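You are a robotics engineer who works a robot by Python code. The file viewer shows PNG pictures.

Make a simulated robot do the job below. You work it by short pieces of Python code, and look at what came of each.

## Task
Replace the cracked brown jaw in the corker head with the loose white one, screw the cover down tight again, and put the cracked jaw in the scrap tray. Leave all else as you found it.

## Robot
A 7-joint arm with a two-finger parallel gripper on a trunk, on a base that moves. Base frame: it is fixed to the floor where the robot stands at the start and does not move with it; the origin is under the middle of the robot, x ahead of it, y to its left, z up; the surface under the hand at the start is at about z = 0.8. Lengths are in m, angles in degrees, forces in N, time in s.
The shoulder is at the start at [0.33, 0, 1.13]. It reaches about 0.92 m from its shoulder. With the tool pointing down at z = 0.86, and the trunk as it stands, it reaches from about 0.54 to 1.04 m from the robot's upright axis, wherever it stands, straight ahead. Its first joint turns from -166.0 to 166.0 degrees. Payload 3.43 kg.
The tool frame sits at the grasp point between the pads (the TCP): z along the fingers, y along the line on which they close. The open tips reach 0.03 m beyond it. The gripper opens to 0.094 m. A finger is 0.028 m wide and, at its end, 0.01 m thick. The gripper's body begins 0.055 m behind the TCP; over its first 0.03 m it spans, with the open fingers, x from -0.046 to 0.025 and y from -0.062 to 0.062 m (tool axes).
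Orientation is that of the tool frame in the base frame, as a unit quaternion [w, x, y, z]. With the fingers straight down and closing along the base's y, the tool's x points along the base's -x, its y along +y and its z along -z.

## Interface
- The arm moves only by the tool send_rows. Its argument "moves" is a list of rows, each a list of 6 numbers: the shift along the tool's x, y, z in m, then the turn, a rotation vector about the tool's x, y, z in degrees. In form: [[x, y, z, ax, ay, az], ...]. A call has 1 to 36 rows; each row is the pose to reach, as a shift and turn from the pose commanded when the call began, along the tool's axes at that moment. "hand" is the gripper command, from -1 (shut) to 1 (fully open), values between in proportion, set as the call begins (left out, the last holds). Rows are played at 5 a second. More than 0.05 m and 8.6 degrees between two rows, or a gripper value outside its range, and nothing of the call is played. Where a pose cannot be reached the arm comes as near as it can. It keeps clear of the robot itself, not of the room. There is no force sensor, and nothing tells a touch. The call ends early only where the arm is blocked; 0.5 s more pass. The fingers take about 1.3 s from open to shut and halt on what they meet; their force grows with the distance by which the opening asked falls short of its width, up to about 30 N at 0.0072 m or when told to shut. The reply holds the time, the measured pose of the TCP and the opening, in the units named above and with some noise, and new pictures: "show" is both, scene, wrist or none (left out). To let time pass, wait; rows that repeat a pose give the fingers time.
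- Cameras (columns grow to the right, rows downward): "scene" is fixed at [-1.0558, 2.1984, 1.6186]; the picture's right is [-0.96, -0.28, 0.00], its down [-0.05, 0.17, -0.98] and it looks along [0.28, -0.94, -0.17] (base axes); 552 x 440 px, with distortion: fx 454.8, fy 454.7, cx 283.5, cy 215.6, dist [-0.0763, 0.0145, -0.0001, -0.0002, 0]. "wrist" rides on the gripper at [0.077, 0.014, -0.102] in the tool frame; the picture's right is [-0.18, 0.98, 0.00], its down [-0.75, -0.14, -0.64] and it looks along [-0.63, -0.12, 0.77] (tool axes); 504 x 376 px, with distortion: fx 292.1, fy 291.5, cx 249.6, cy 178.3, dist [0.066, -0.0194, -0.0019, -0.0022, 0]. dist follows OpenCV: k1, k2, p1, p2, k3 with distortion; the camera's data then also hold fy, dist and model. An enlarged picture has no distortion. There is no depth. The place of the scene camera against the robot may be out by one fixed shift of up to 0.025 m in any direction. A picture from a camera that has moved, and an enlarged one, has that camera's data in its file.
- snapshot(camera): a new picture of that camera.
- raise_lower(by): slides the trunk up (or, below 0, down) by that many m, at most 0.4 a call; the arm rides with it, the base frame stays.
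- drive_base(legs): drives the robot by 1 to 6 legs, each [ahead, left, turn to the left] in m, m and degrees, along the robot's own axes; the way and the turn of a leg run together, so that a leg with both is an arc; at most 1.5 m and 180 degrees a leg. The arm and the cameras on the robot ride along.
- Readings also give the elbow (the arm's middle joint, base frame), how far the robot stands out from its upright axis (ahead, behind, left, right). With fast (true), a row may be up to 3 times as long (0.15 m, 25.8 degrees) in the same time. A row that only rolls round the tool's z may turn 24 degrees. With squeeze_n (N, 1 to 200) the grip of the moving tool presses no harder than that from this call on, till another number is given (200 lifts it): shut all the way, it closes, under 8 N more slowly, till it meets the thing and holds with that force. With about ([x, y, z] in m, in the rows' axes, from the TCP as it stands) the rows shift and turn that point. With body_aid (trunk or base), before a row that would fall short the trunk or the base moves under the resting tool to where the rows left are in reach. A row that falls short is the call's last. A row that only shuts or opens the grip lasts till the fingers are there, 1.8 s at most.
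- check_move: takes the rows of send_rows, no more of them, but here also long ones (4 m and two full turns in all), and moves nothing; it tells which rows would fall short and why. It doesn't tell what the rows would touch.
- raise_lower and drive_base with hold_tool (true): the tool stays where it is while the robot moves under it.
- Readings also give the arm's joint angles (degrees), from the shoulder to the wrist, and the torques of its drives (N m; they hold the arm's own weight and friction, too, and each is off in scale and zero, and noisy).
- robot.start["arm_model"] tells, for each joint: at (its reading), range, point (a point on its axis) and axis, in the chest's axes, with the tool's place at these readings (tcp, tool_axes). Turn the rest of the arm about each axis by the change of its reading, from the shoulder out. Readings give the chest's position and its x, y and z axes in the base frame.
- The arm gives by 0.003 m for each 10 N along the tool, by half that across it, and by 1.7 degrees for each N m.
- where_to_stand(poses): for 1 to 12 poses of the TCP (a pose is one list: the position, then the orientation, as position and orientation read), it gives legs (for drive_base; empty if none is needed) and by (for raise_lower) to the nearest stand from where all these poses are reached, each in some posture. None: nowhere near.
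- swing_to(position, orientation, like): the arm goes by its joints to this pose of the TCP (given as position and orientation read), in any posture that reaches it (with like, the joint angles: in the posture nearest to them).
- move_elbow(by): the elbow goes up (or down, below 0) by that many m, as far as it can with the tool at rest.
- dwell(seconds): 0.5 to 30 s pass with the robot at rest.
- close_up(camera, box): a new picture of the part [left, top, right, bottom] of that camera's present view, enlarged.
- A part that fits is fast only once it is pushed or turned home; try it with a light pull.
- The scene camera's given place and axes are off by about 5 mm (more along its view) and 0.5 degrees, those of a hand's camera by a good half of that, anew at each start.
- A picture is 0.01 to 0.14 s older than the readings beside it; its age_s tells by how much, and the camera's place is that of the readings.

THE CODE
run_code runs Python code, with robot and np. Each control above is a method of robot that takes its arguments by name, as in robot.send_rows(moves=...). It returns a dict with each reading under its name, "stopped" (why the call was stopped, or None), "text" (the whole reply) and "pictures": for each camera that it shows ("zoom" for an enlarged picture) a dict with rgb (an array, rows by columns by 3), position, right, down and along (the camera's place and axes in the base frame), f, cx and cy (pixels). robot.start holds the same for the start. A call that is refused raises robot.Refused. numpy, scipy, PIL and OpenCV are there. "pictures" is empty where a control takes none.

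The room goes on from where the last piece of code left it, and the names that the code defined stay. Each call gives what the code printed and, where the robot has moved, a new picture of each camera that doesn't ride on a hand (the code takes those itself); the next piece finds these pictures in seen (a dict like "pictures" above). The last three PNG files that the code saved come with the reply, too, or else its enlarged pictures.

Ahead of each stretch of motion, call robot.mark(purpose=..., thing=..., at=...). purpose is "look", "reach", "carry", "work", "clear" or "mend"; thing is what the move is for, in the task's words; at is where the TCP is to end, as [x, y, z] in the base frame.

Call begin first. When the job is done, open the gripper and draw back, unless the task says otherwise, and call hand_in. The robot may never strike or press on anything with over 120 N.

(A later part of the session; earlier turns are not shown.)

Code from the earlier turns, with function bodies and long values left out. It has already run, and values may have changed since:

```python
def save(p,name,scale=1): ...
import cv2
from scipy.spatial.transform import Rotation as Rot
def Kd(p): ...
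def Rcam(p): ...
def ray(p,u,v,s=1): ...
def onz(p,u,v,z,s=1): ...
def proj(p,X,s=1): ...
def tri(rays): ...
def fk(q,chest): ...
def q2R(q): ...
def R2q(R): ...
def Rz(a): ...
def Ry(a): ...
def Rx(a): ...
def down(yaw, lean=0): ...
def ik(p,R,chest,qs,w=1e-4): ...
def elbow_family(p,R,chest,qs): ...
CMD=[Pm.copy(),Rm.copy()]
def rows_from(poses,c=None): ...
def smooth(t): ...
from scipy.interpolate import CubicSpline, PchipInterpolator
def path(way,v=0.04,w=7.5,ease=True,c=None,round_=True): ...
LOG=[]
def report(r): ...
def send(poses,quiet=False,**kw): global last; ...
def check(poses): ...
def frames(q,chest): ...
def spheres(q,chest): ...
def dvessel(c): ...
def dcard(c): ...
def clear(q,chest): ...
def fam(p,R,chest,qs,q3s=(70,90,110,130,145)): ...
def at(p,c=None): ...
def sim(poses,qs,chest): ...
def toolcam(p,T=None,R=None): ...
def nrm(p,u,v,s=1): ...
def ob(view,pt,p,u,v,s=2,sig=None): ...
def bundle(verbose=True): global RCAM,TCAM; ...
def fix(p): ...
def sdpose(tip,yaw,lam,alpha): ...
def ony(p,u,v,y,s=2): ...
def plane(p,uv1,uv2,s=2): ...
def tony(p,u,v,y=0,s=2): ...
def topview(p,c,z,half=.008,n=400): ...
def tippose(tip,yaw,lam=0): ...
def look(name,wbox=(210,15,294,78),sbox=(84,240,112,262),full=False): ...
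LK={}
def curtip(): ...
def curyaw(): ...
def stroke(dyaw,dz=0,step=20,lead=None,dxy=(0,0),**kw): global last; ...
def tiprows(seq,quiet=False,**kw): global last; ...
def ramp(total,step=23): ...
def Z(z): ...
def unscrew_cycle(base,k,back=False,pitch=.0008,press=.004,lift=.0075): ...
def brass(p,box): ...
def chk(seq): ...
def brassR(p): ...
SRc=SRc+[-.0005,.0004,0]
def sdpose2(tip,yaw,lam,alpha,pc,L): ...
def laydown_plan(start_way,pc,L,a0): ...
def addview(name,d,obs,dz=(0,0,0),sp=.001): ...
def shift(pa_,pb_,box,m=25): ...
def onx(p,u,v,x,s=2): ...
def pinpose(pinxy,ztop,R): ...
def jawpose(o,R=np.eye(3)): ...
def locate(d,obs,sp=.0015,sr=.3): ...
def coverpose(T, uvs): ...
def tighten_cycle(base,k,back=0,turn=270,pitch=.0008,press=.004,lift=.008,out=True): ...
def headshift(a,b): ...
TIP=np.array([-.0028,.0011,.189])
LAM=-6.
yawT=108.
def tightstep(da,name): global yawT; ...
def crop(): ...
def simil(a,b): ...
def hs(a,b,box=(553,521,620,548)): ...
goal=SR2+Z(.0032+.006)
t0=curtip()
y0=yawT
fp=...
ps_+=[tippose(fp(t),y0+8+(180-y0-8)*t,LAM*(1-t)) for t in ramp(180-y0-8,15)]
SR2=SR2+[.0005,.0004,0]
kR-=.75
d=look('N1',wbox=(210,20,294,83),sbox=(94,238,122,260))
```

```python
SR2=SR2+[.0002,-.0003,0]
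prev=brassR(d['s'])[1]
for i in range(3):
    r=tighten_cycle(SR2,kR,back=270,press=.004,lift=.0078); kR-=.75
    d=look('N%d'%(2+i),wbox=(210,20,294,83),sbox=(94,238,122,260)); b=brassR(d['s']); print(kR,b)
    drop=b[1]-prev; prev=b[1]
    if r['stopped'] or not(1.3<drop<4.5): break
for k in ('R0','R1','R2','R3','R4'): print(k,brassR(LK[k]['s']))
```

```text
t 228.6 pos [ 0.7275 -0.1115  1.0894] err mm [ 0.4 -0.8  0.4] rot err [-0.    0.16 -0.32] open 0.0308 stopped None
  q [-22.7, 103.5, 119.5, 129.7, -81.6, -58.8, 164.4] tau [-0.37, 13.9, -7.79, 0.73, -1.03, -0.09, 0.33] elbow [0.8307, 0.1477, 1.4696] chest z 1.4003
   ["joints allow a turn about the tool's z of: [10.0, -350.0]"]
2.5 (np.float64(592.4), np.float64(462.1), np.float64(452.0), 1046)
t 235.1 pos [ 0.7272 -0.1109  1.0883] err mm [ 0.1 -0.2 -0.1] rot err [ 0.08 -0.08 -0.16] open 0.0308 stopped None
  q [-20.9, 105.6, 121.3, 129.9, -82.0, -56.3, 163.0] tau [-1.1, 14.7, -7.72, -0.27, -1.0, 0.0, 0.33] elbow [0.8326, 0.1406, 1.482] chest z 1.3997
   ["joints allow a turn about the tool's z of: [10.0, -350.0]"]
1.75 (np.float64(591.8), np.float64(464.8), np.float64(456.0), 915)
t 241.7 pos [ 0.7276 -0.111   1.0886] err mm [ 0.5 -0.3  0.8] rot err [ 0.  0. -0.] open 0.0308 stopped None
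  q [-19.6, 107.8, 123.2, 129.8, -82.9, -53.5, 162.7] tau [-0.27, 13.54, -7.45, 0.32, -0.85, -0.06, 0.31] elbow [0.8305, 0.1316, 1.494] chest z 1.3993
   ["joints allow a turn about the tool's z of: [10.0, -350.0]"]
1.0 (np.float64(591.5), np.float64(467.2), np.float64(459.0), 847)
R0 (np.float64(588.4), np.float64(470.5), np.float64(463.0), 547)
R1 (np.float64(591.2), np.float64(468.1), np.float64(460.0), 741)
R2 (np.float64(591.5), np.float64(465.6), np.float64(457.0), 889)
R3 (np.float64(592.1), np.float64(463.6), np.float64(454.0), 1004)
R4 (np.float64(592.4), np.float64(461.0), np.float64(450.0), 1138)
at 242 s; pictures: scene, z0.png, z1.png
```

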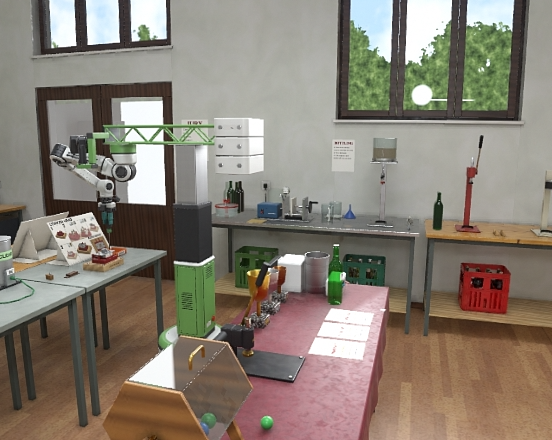

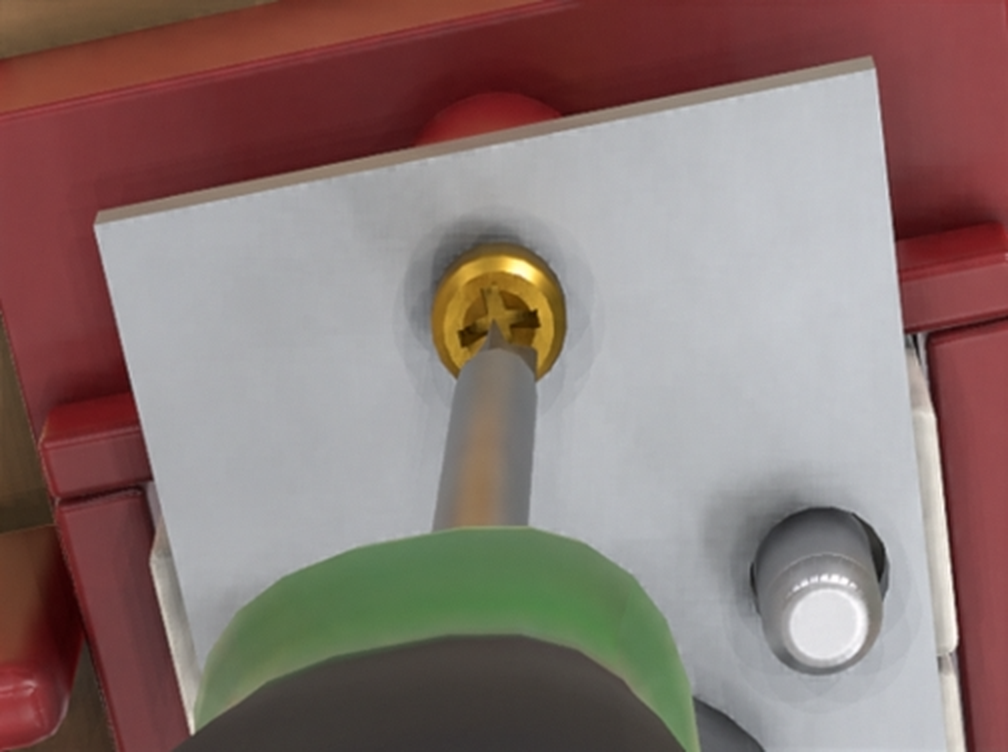

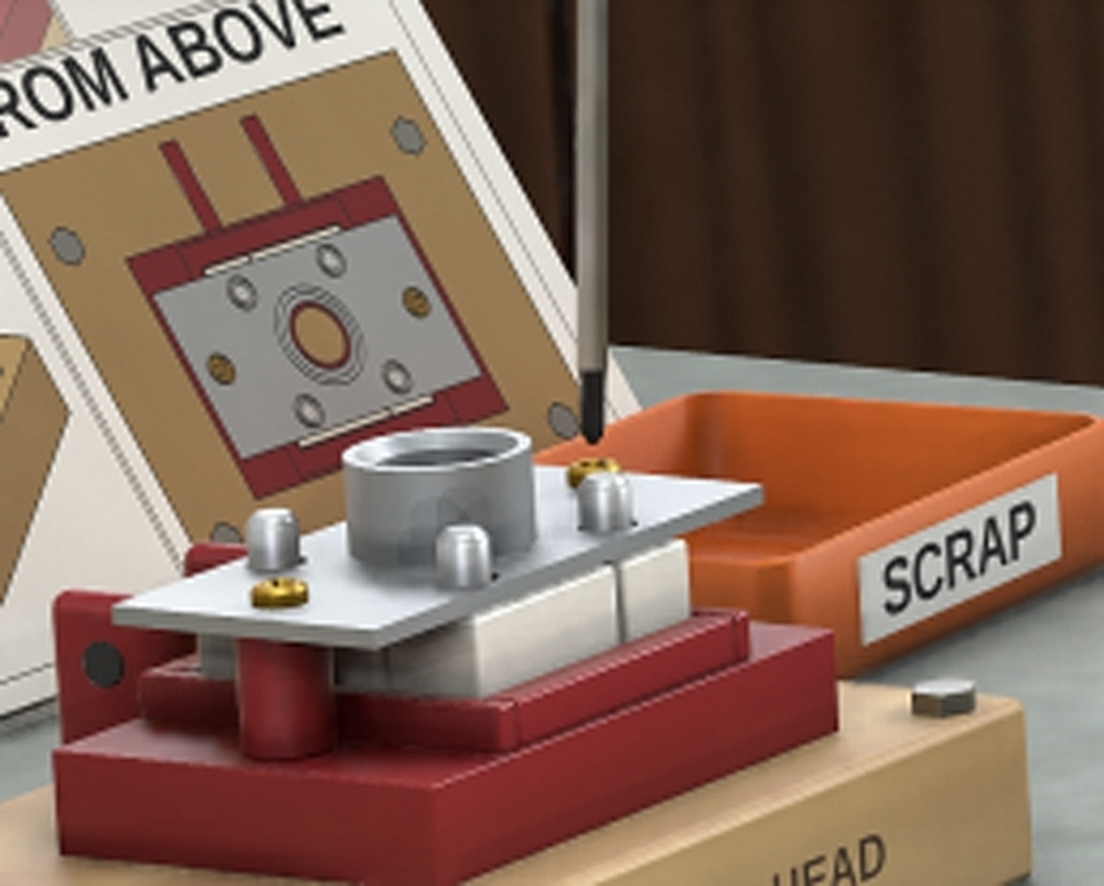

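```python
r=tighten_cycle(SR2,kR,back=270,press=.004,lift=.0078); kR-=.75
d=look('N5',wbox=(210,20,294,83),sbox=(94,238,122,260)); print(kR,brassR(d['s']))
TIP=np.array([-.0025,.0011,.189]); LAM=-5.9
t0=curtip(); hv=SR2+Z(.0002+.004)
ps_=[tippose(t0+(hv-t0)*t,-90+179.99*t,LAM*t) for t in ramp(180,21)]
txt=robot.check_move(moves=rows_from(ps_+[tippose(hv,y,LAM) for y in (70,50,30,10,-10,-30,-50)]))['text']; print(txt)
if not r['stopped'] and 'every' in txt:
    r=send(ps_,fast=True)
    d=look('N6',wbox=(210,20,294,83),sbox=(94,238,122,260))
```

```text
t 248.1 pos [ 0.7273 -0.1112  1.089 ] err mm [ 0.2 -0.5  1.8] rot err [ 0.08 -0.08 -0.  ] open 0.0308 stopped None
  q [-19.7, 106.8, 123.1, 129.7, -81.9, -54.2, 162.3] tau [0.0, 14.5, -7.12, -0.01, -0.98, -0.05, 0.35] elbow [0.8305, 0.1309, 1.4922] chest z 1.4011
   ["joints allow a turn about the tool's z of: [10.0, -350.0]"]
0.25 (np.float64(589.6), np.float64(470.0), np.float64(463.0), 663)
every row is in reach
t 250.5 pos [ 0.7246 -0.1258  1.0871] err mm [-0.3 -0.9  0.4] rot err [ 0.26 -0.    0.01] open 0.0308 stopped None
  q [-22.1, 89.8, 110.1, 126.4, -79.2, -80.1, -15.7] tau [0.05, 13.73, -8.81, 1.05, -1.19, -0.27, 0.29] elbow [0.8391, 0.1501, 1.3915] chest z 1.401
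at 251 s; pictures: scene, z0.png, z1.png
```

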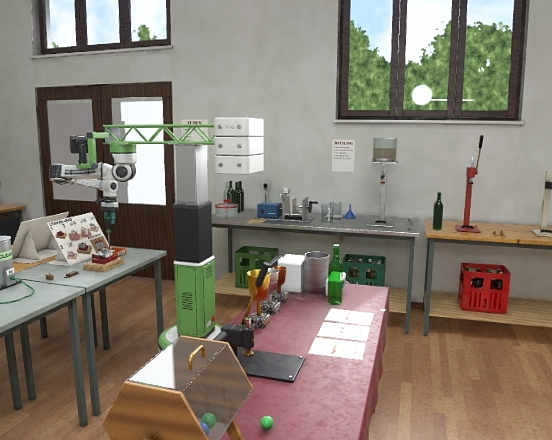

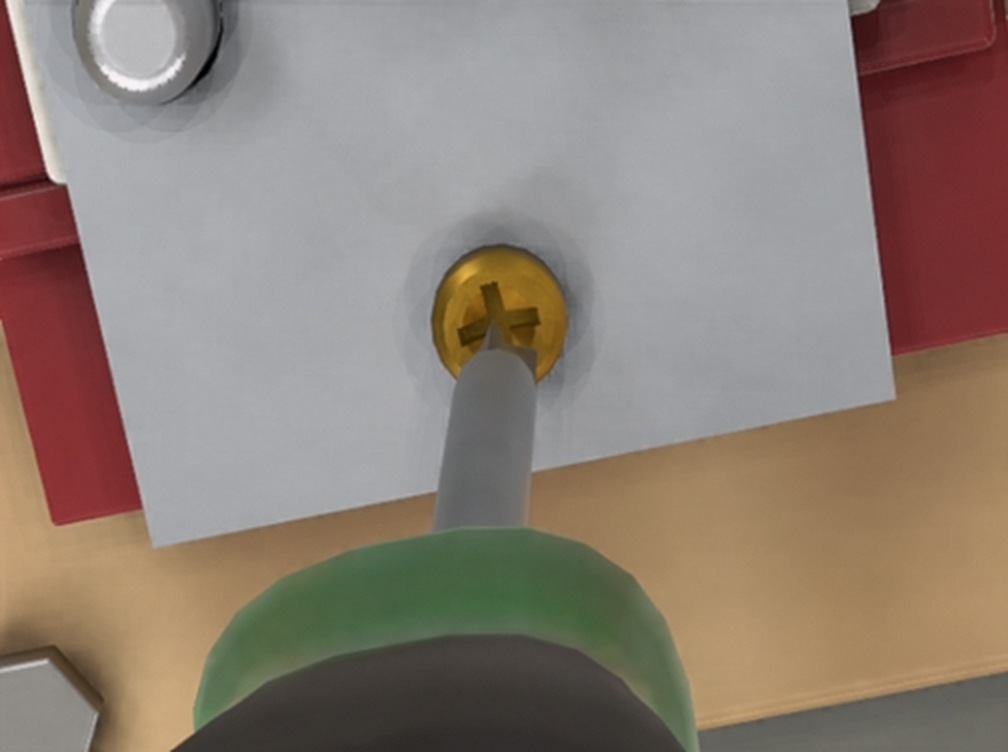

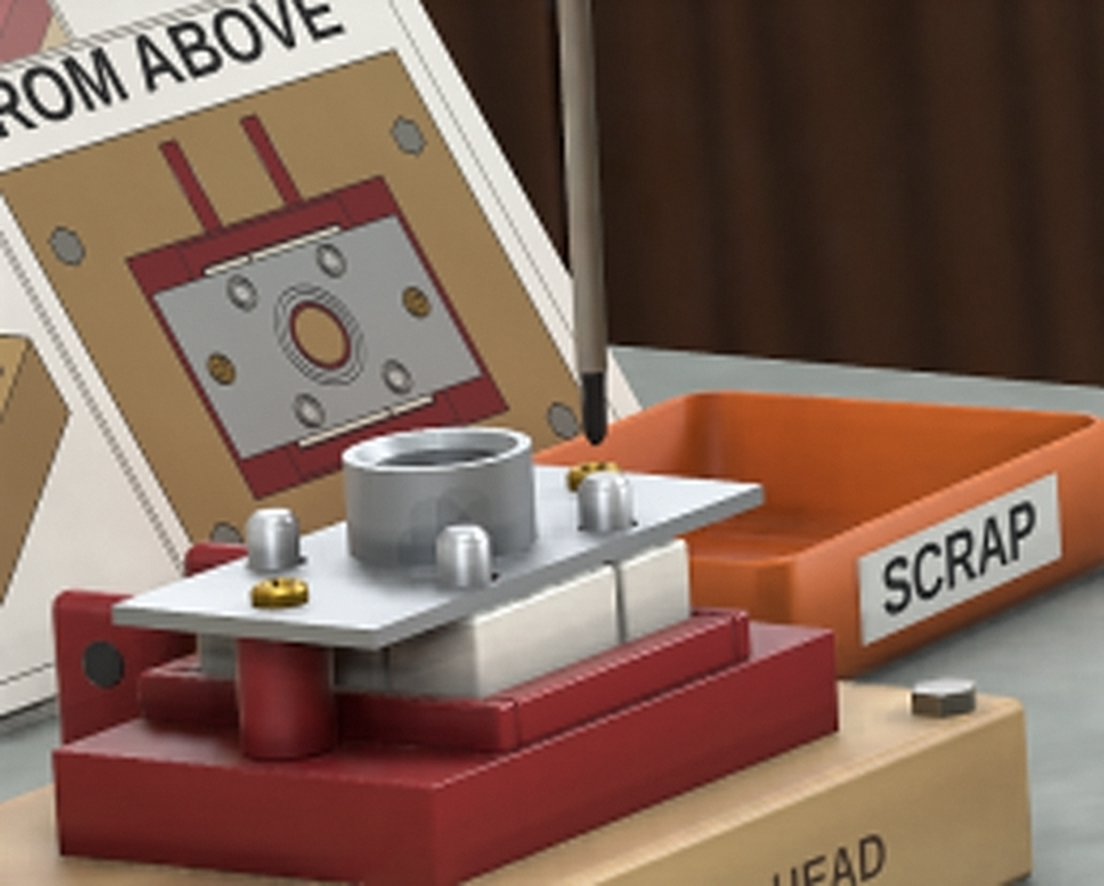

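```python
tz=hv+np.array([0,.0005,-.0104])
a=80
ps=[tippose(tz+Z(.006),90,LAM),tippose(tz+Z(.002),90,LAM),tippose(tz,90,LAM)]+[tippose(tz,90-a*t,LAM) for t in ramp(a,8.2)]
check(ps+[tippose(tz,10-8*i,LAM) for i in range(1,9)])
robot.mark(purpose='work',thing='right cover screw',at=[float(v) for v in ps[-1][0]])
r=send(ps)
yawT=90-a
print(r['joint torques'], 'z err',(r['position'][2]-CMD[0][2])*1000)
d=look('rt1',wbox=(210,20,294,83),sbox=(94,238,122,260))
c1=crop(); save(c1,'z2.png',2)
print(brassR(d['s']))
```

```text
every row is in reach
t 253.9 pos [ 0.7087 -0.1108  1.0793] err mm [-0.4 -1.5  3. ] rot err [-0.02 -0.31 -0.12] open 0.0308 stopped None
  q [-19.7, 98.8, 118.0, 135.0, -70.4, -67.9, 51.6] tau [0.12, 11.82, -4.36, 0.47, -0.62, 0.25, 0.34] elbow [0.8366, 0.1302, 1.4414] chest z 1.401
[0.12, 11.82, -4.36, 0.47, -0.62, 0.25, 0.34] z err 3.0201474064930345
(np.float64(585.7), np.float64(471.9), np.float64(463.0), 356)
at 254 s; pictures: scene, z0.png, z1.png, z2.png
```

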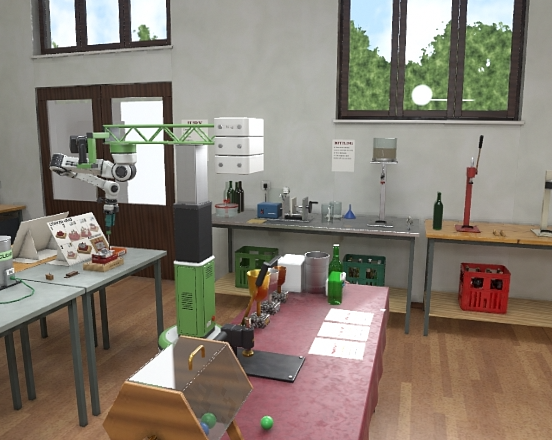

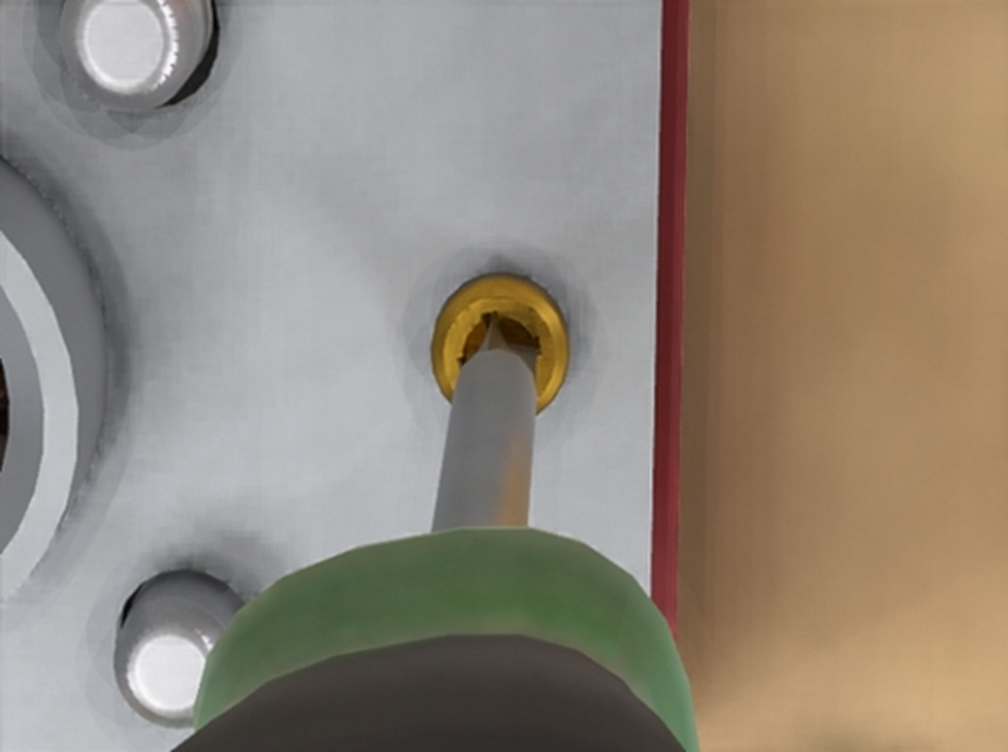

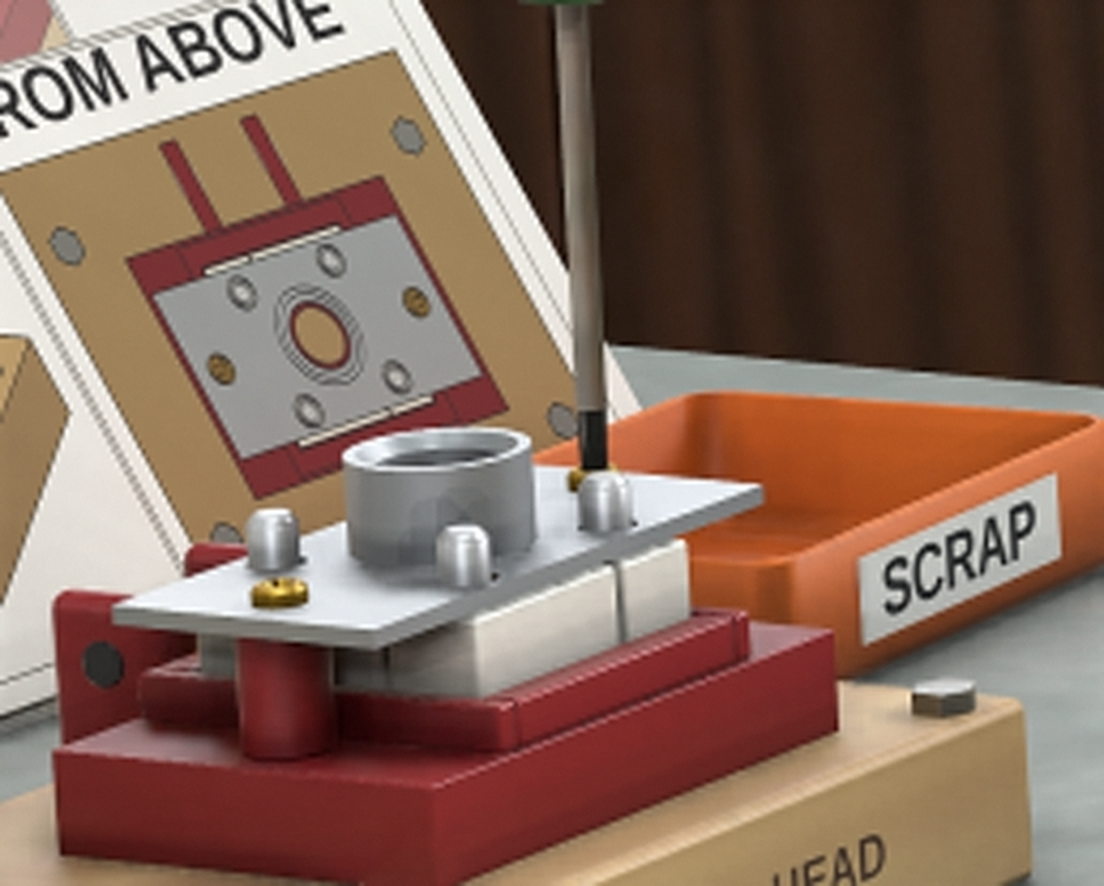

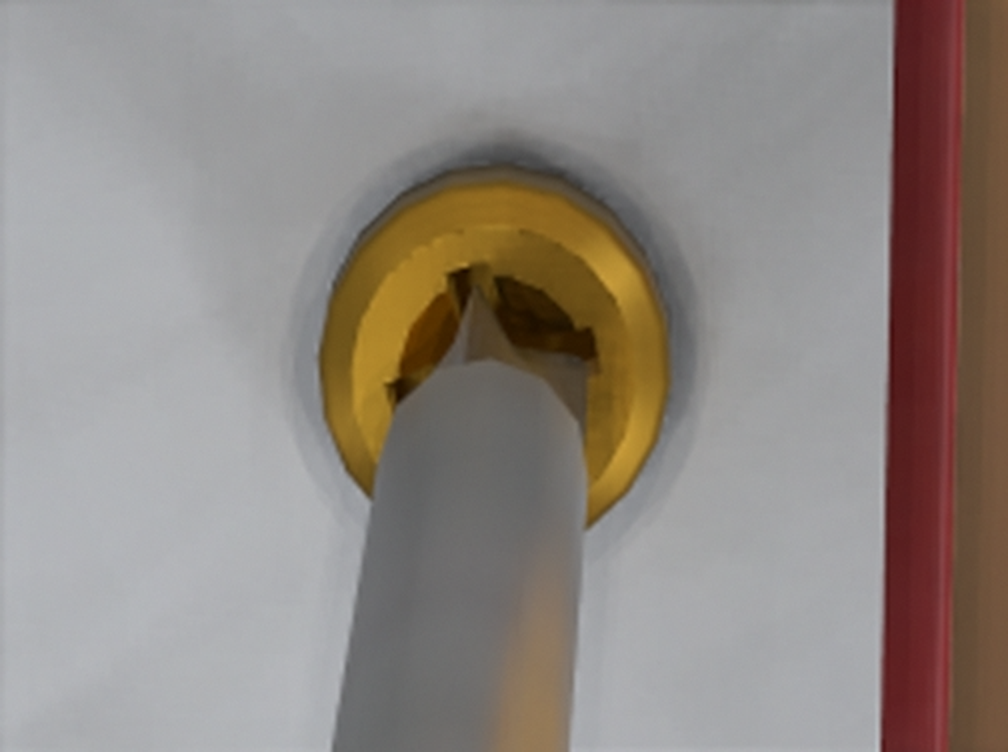

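```python
r=tightstep(24,'')
c2=crop(); print('sim',simil(c1,c2))
while r['joint torques'][6]<0.60 and yawT>-38 and not r['stopped']:
    r=tightstep(16 if r['joint torques'][6]<0.45 else 8,'')
    c2=crop(); s_=simil(c1,c2); print('sim',s_)
    if s_<0.8: break
d=look('rt2',wbox=(210,20,294,83),sbox=(94,238,122,260))
save(c2,'z2.png',2)
print(brassR(d['s']))
```

```text
yaw -14 tau7 0.23 open 0.0308 rot err [-0.26 -0.42  0.07] z err 4.0
sim 0.895418643951416
yaw -30 tau7 0.57 open 0.0308 rot err [-0.24 -0.09  0.28] z err 5.1
sim 0.828170895576477
yaw -38 tau7 0.6 open 0.0308 rot err [-0.36 -0.52  0.48] z err 3.2
sim 0.8111799955368042
(np.float64(585.5), np.float64(473.2), np.float64(465.0), 326)
at 257 s; pictures: scene, z0.png, z1.png, z2.png
```

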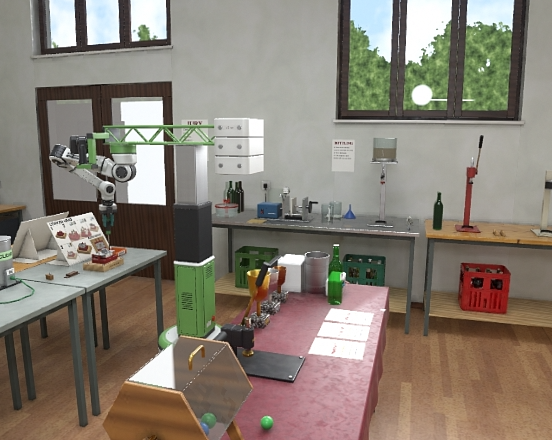

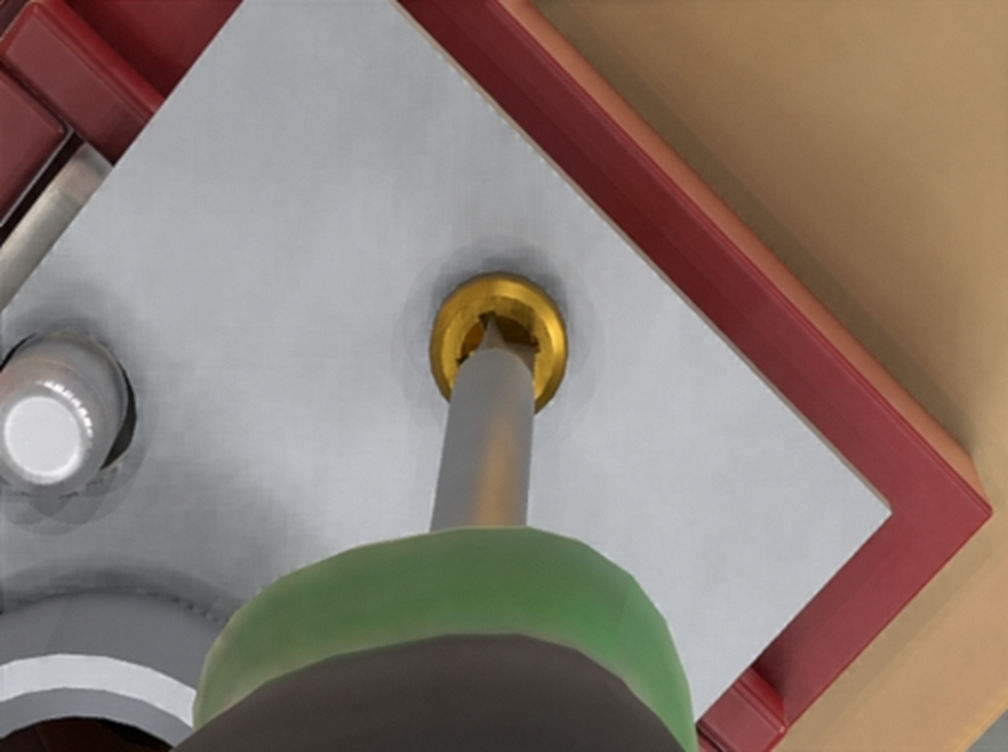

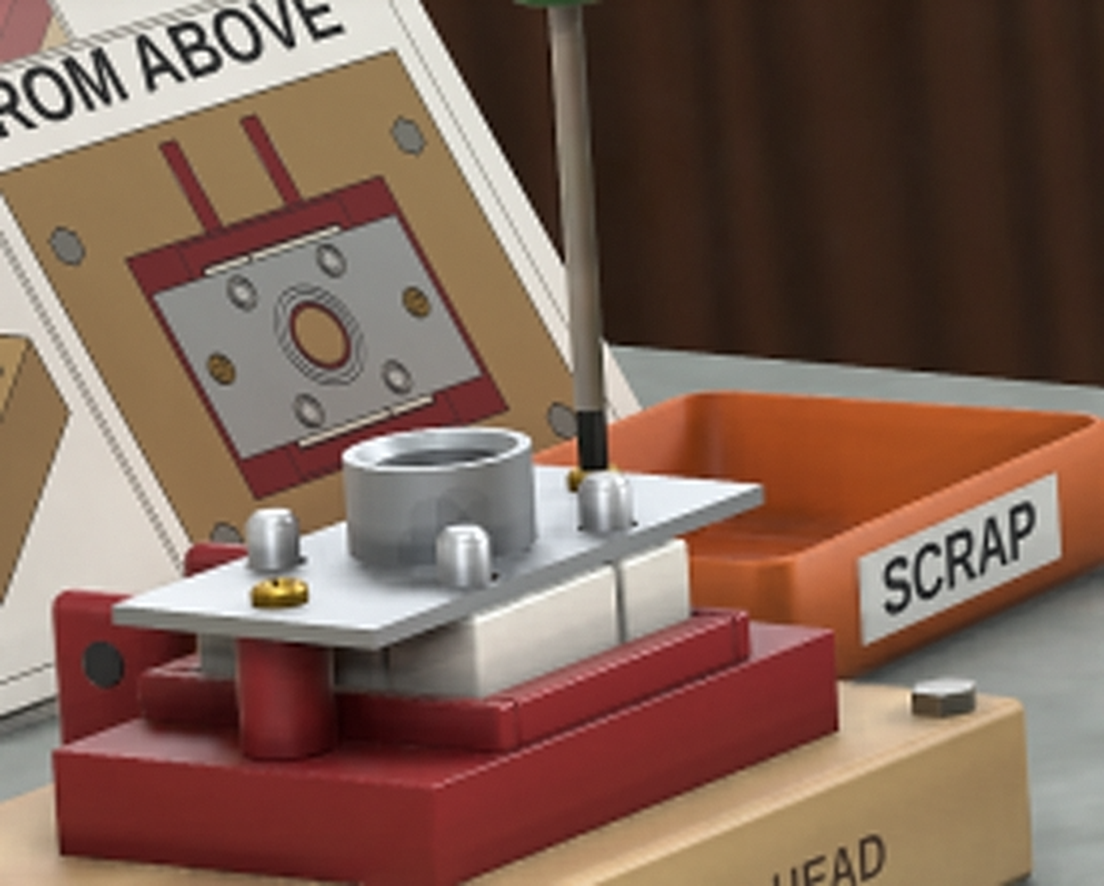

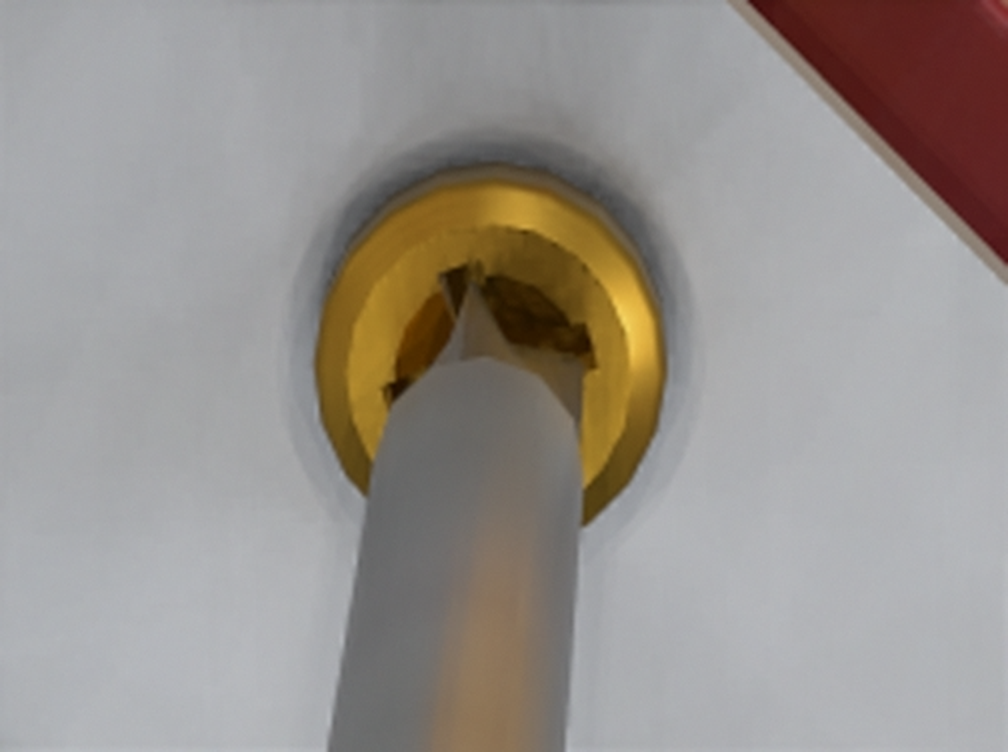

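```python
r=tightstep(6,'')
c3=crop(); print('sim',simil(c2,c3))
ts=[robot.snapshot(camera='wrist') for _ in range(5)]
print([t.get('joint torques',[None]*7)[6] for t in ts])
d=look('rt3',wbox=(210,20,294,83),sbox=(94,238,122,260))
save(c3,'z2.png',2)
print(brassR(d['s']))
```

```text
yaw -44 tau7 0.58 open 0.0308 rot err [-0.07  0.14  0.77] z err 3.6
sim 0.9820771813392639
[None, None, None, None, None]
(np.float64(585.6), np.float64(473.0), np.float64(465.0), 323)
at 257 s; pictures: scene, z0.png, z1.png, z2.png
```

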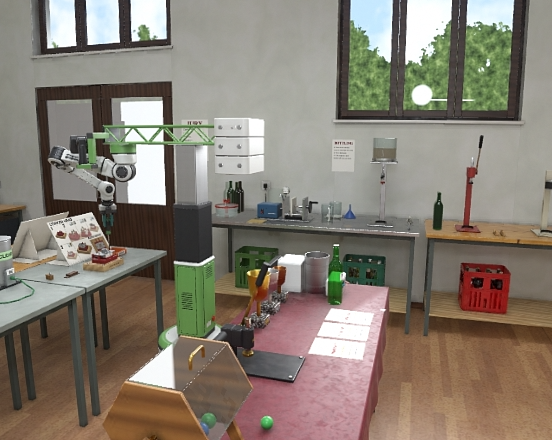

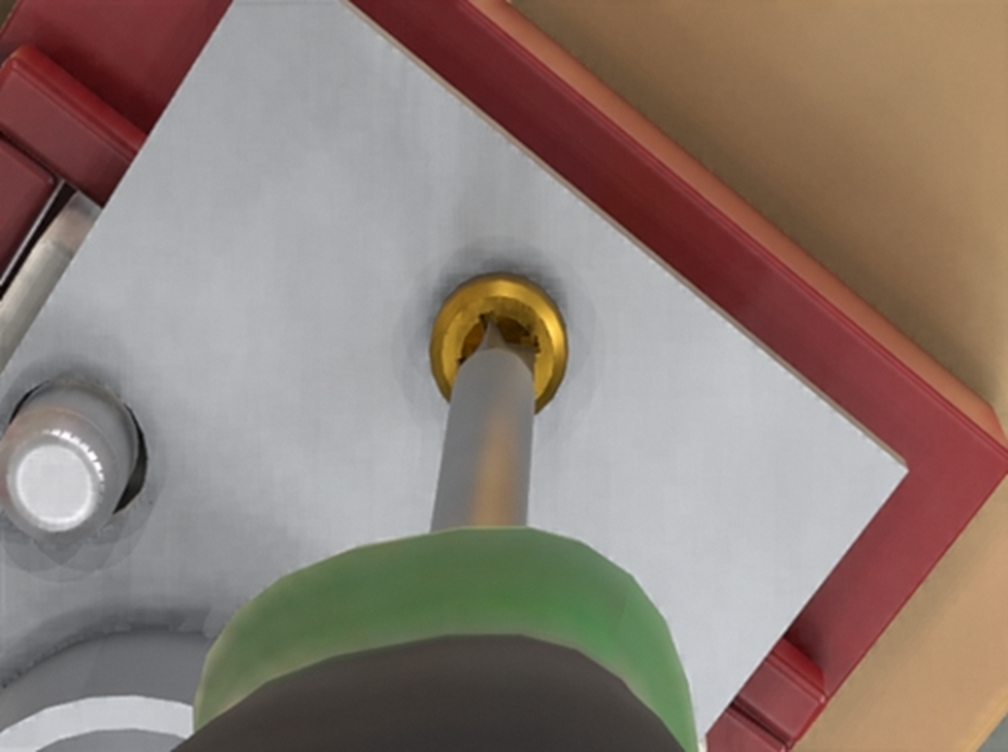

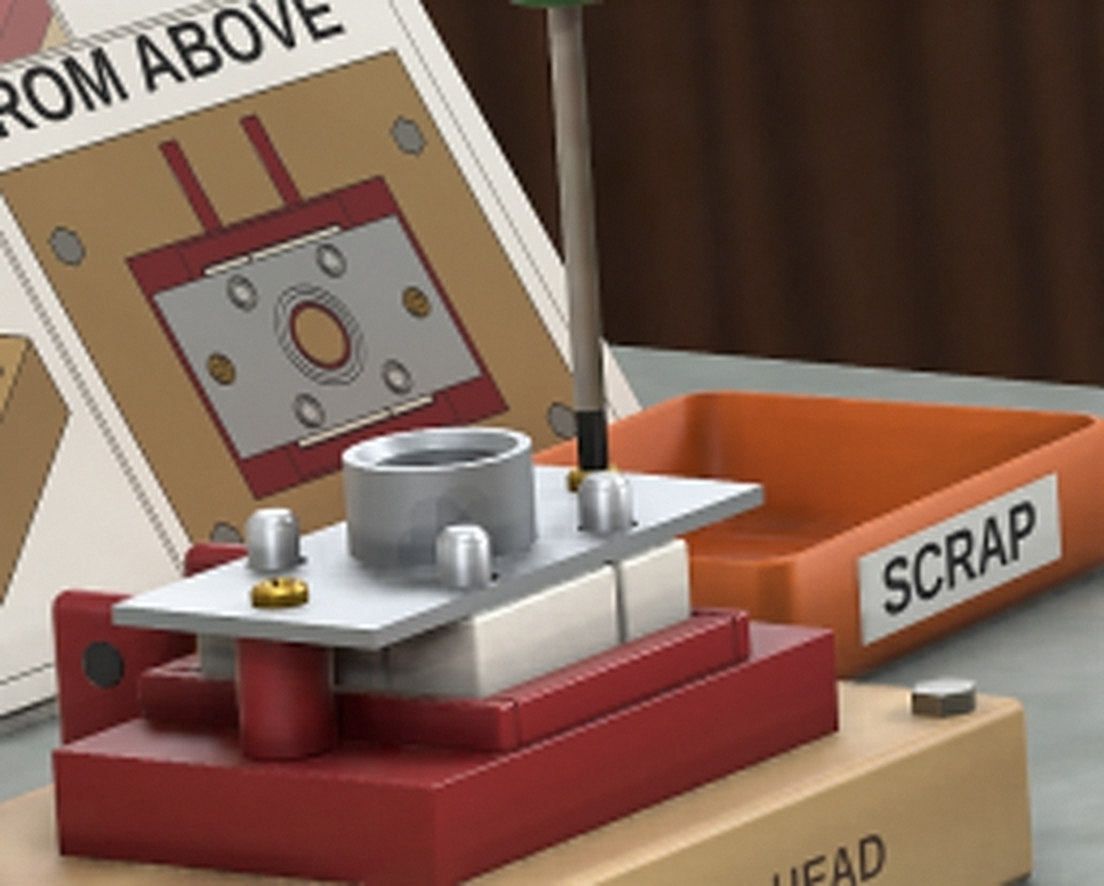

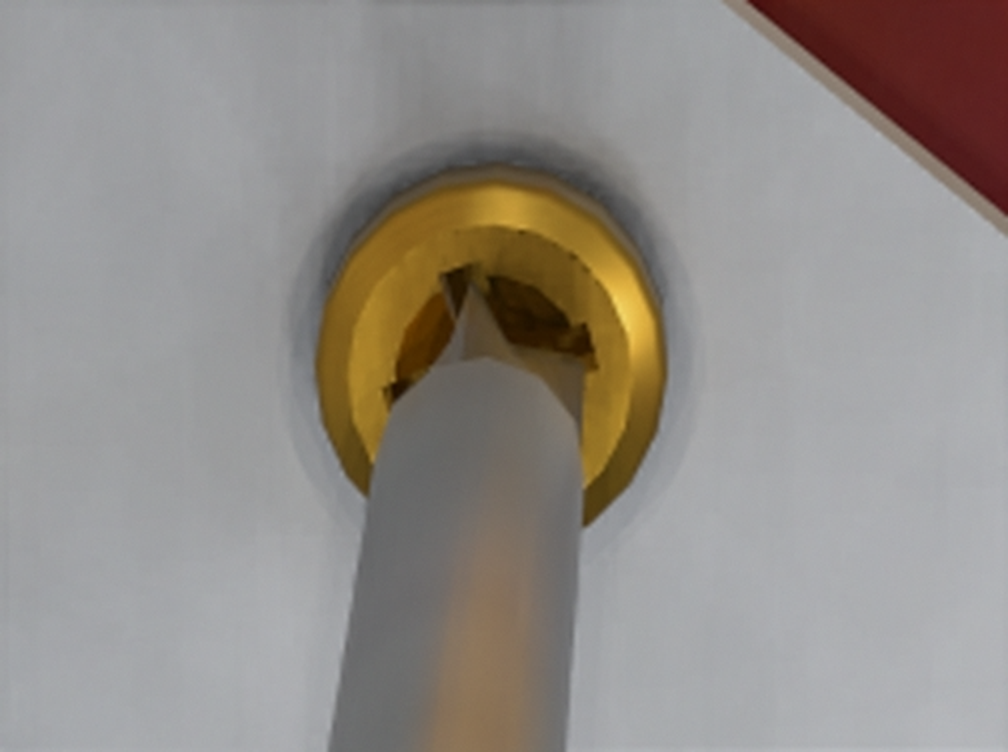

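```python
for i,(p,R,r) in enumerate(LOG):
    if 'joint torques' not in r: continue
    Rm=q2R(r['orientation'])
    e=np.degrees(Rot.from_matrix(Rm@R.T).as_rotvec())
    yaw=np.degrees(np.arctan2(R[1,0],R[0,0]))
    if r['opening']>0.028 and r['opening']<0.033 and p[2]>1.05:
        print(i,r.get('clock'),p.round(3),'yaw',round(yaw),'tau7',r['joint torques'][6],'ez',e[2].round(2),'zerr',round((r['position'][2]-p[2])*1000,1),'q7',r['joint angles'][6])
print(ts[0].keys(), ts[0]['text'])
```

```text
8 27.0 [ 0.724 -0.01   1.09 ] yaw 0 tau7 0.27 ez 0.0 zerr -1.0 q7 96.3
9 28.0 [ 0.723 -0.009  1.079] yaw 0 tau7 0.26 ez 0.0 zerr 3.6 q7 96.8
48 208.2 [ 0.743 -0.011  1.087] yaw 180 tau7 0.36 ez 0.11 zerr 0.3 q7 -74.5
49 211.2 [ 0.729 -0.027  1.076] yaw 108 tau7 0.31 ez 0.26 zerr 3.2 q7 -16.4
50 211.9 [ 0.726 -0.027  1.076] yaw 96 tau7 0.27 ez 0.02 zerr 3.4 q7 -6.3
51 212.6 [ 0.722 -0.027  1.076] yaw 84 tau7 0.33 ez 0.14 zerr 3.6 q7 2.6
52 213.5 [ 0.719 -0.026  1.076] yaw 72 tau7 0.46 ez 0.15 zerr 2.4 q7 12.7
53 214.2 [ 0.717 -0.025  1.076] yaw 64 tau7 0.49 ez 0.54 zerr 3.7 q7 19.0
54 214.7 [ 0.715 -0.023  1.076] yaw 56 tau7 0.55 ez 0.67 zerr 2.2 q7 25.1
55 215.4 [ 0.713 -0.022  1.076] yaw 48 tau7 0.68 ez 0.74 zerr 3.6 q7 31.6
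56 218.4 [ 0.723 -0.109  1.092] yaw 180 tau7 0.36 ez -0.23 zerr 1.2 q7 -95.5
57 250.5 [ 0.725 -0.125  1.087] yaw 90 tau7 0.29 ez 0.01 zerr 0.4 q7 -15.7
58 253.9 [ 0.709 -0.109  1.076] yaw 10 tau7 0.34 ez -0.12 zerr 3.0 q7 51.6
59 255.1 [ 0.71  -0.102  1.076] yaw -14 tau7 0.23 ez 0.07 zerr 4.0 q7 73.9
60 255.9 [ 0.712 -0.098  1.076] yaw -30 tau7 0.57 ez 0.28 zerr 5.1 q7 90.2
61 256.6 [ 0.713 -0.096  1.076] yaw -38 tau7 0.6 ez 0.48 zerr 3.2 q7 97.6
62 257.3 [ 0.715 -0.095  1.076] yaw -44 tau7 0.58 ez 0.77 zerr 3.6 q7 106.4
dict_keys(['stopped', 'text', 'taken', 'pictures']) taken
at 257 s; pictures: none, as the robot has not moved
```

```python
r=tightstep(7,'')
c4=crop(); print('sim',simil(c3,c4))
d=look('rt4',wbox=(210,20,294,83),sbox=(94,238,122,260))
save(c4,'z2.png',2)
print(brassR(d['s']))
```

```text
yaw -51 tau7 0.79 open 0.0308 rot err [-0.66  0.01  0.83] z err 4.0
sim 0.9730539917945862
(np.float64(585.3), np.float64(473.1), np.float64(465.0), 314)
at 258 s; pictures: scene, z0.png, z1.png, z2.png
```

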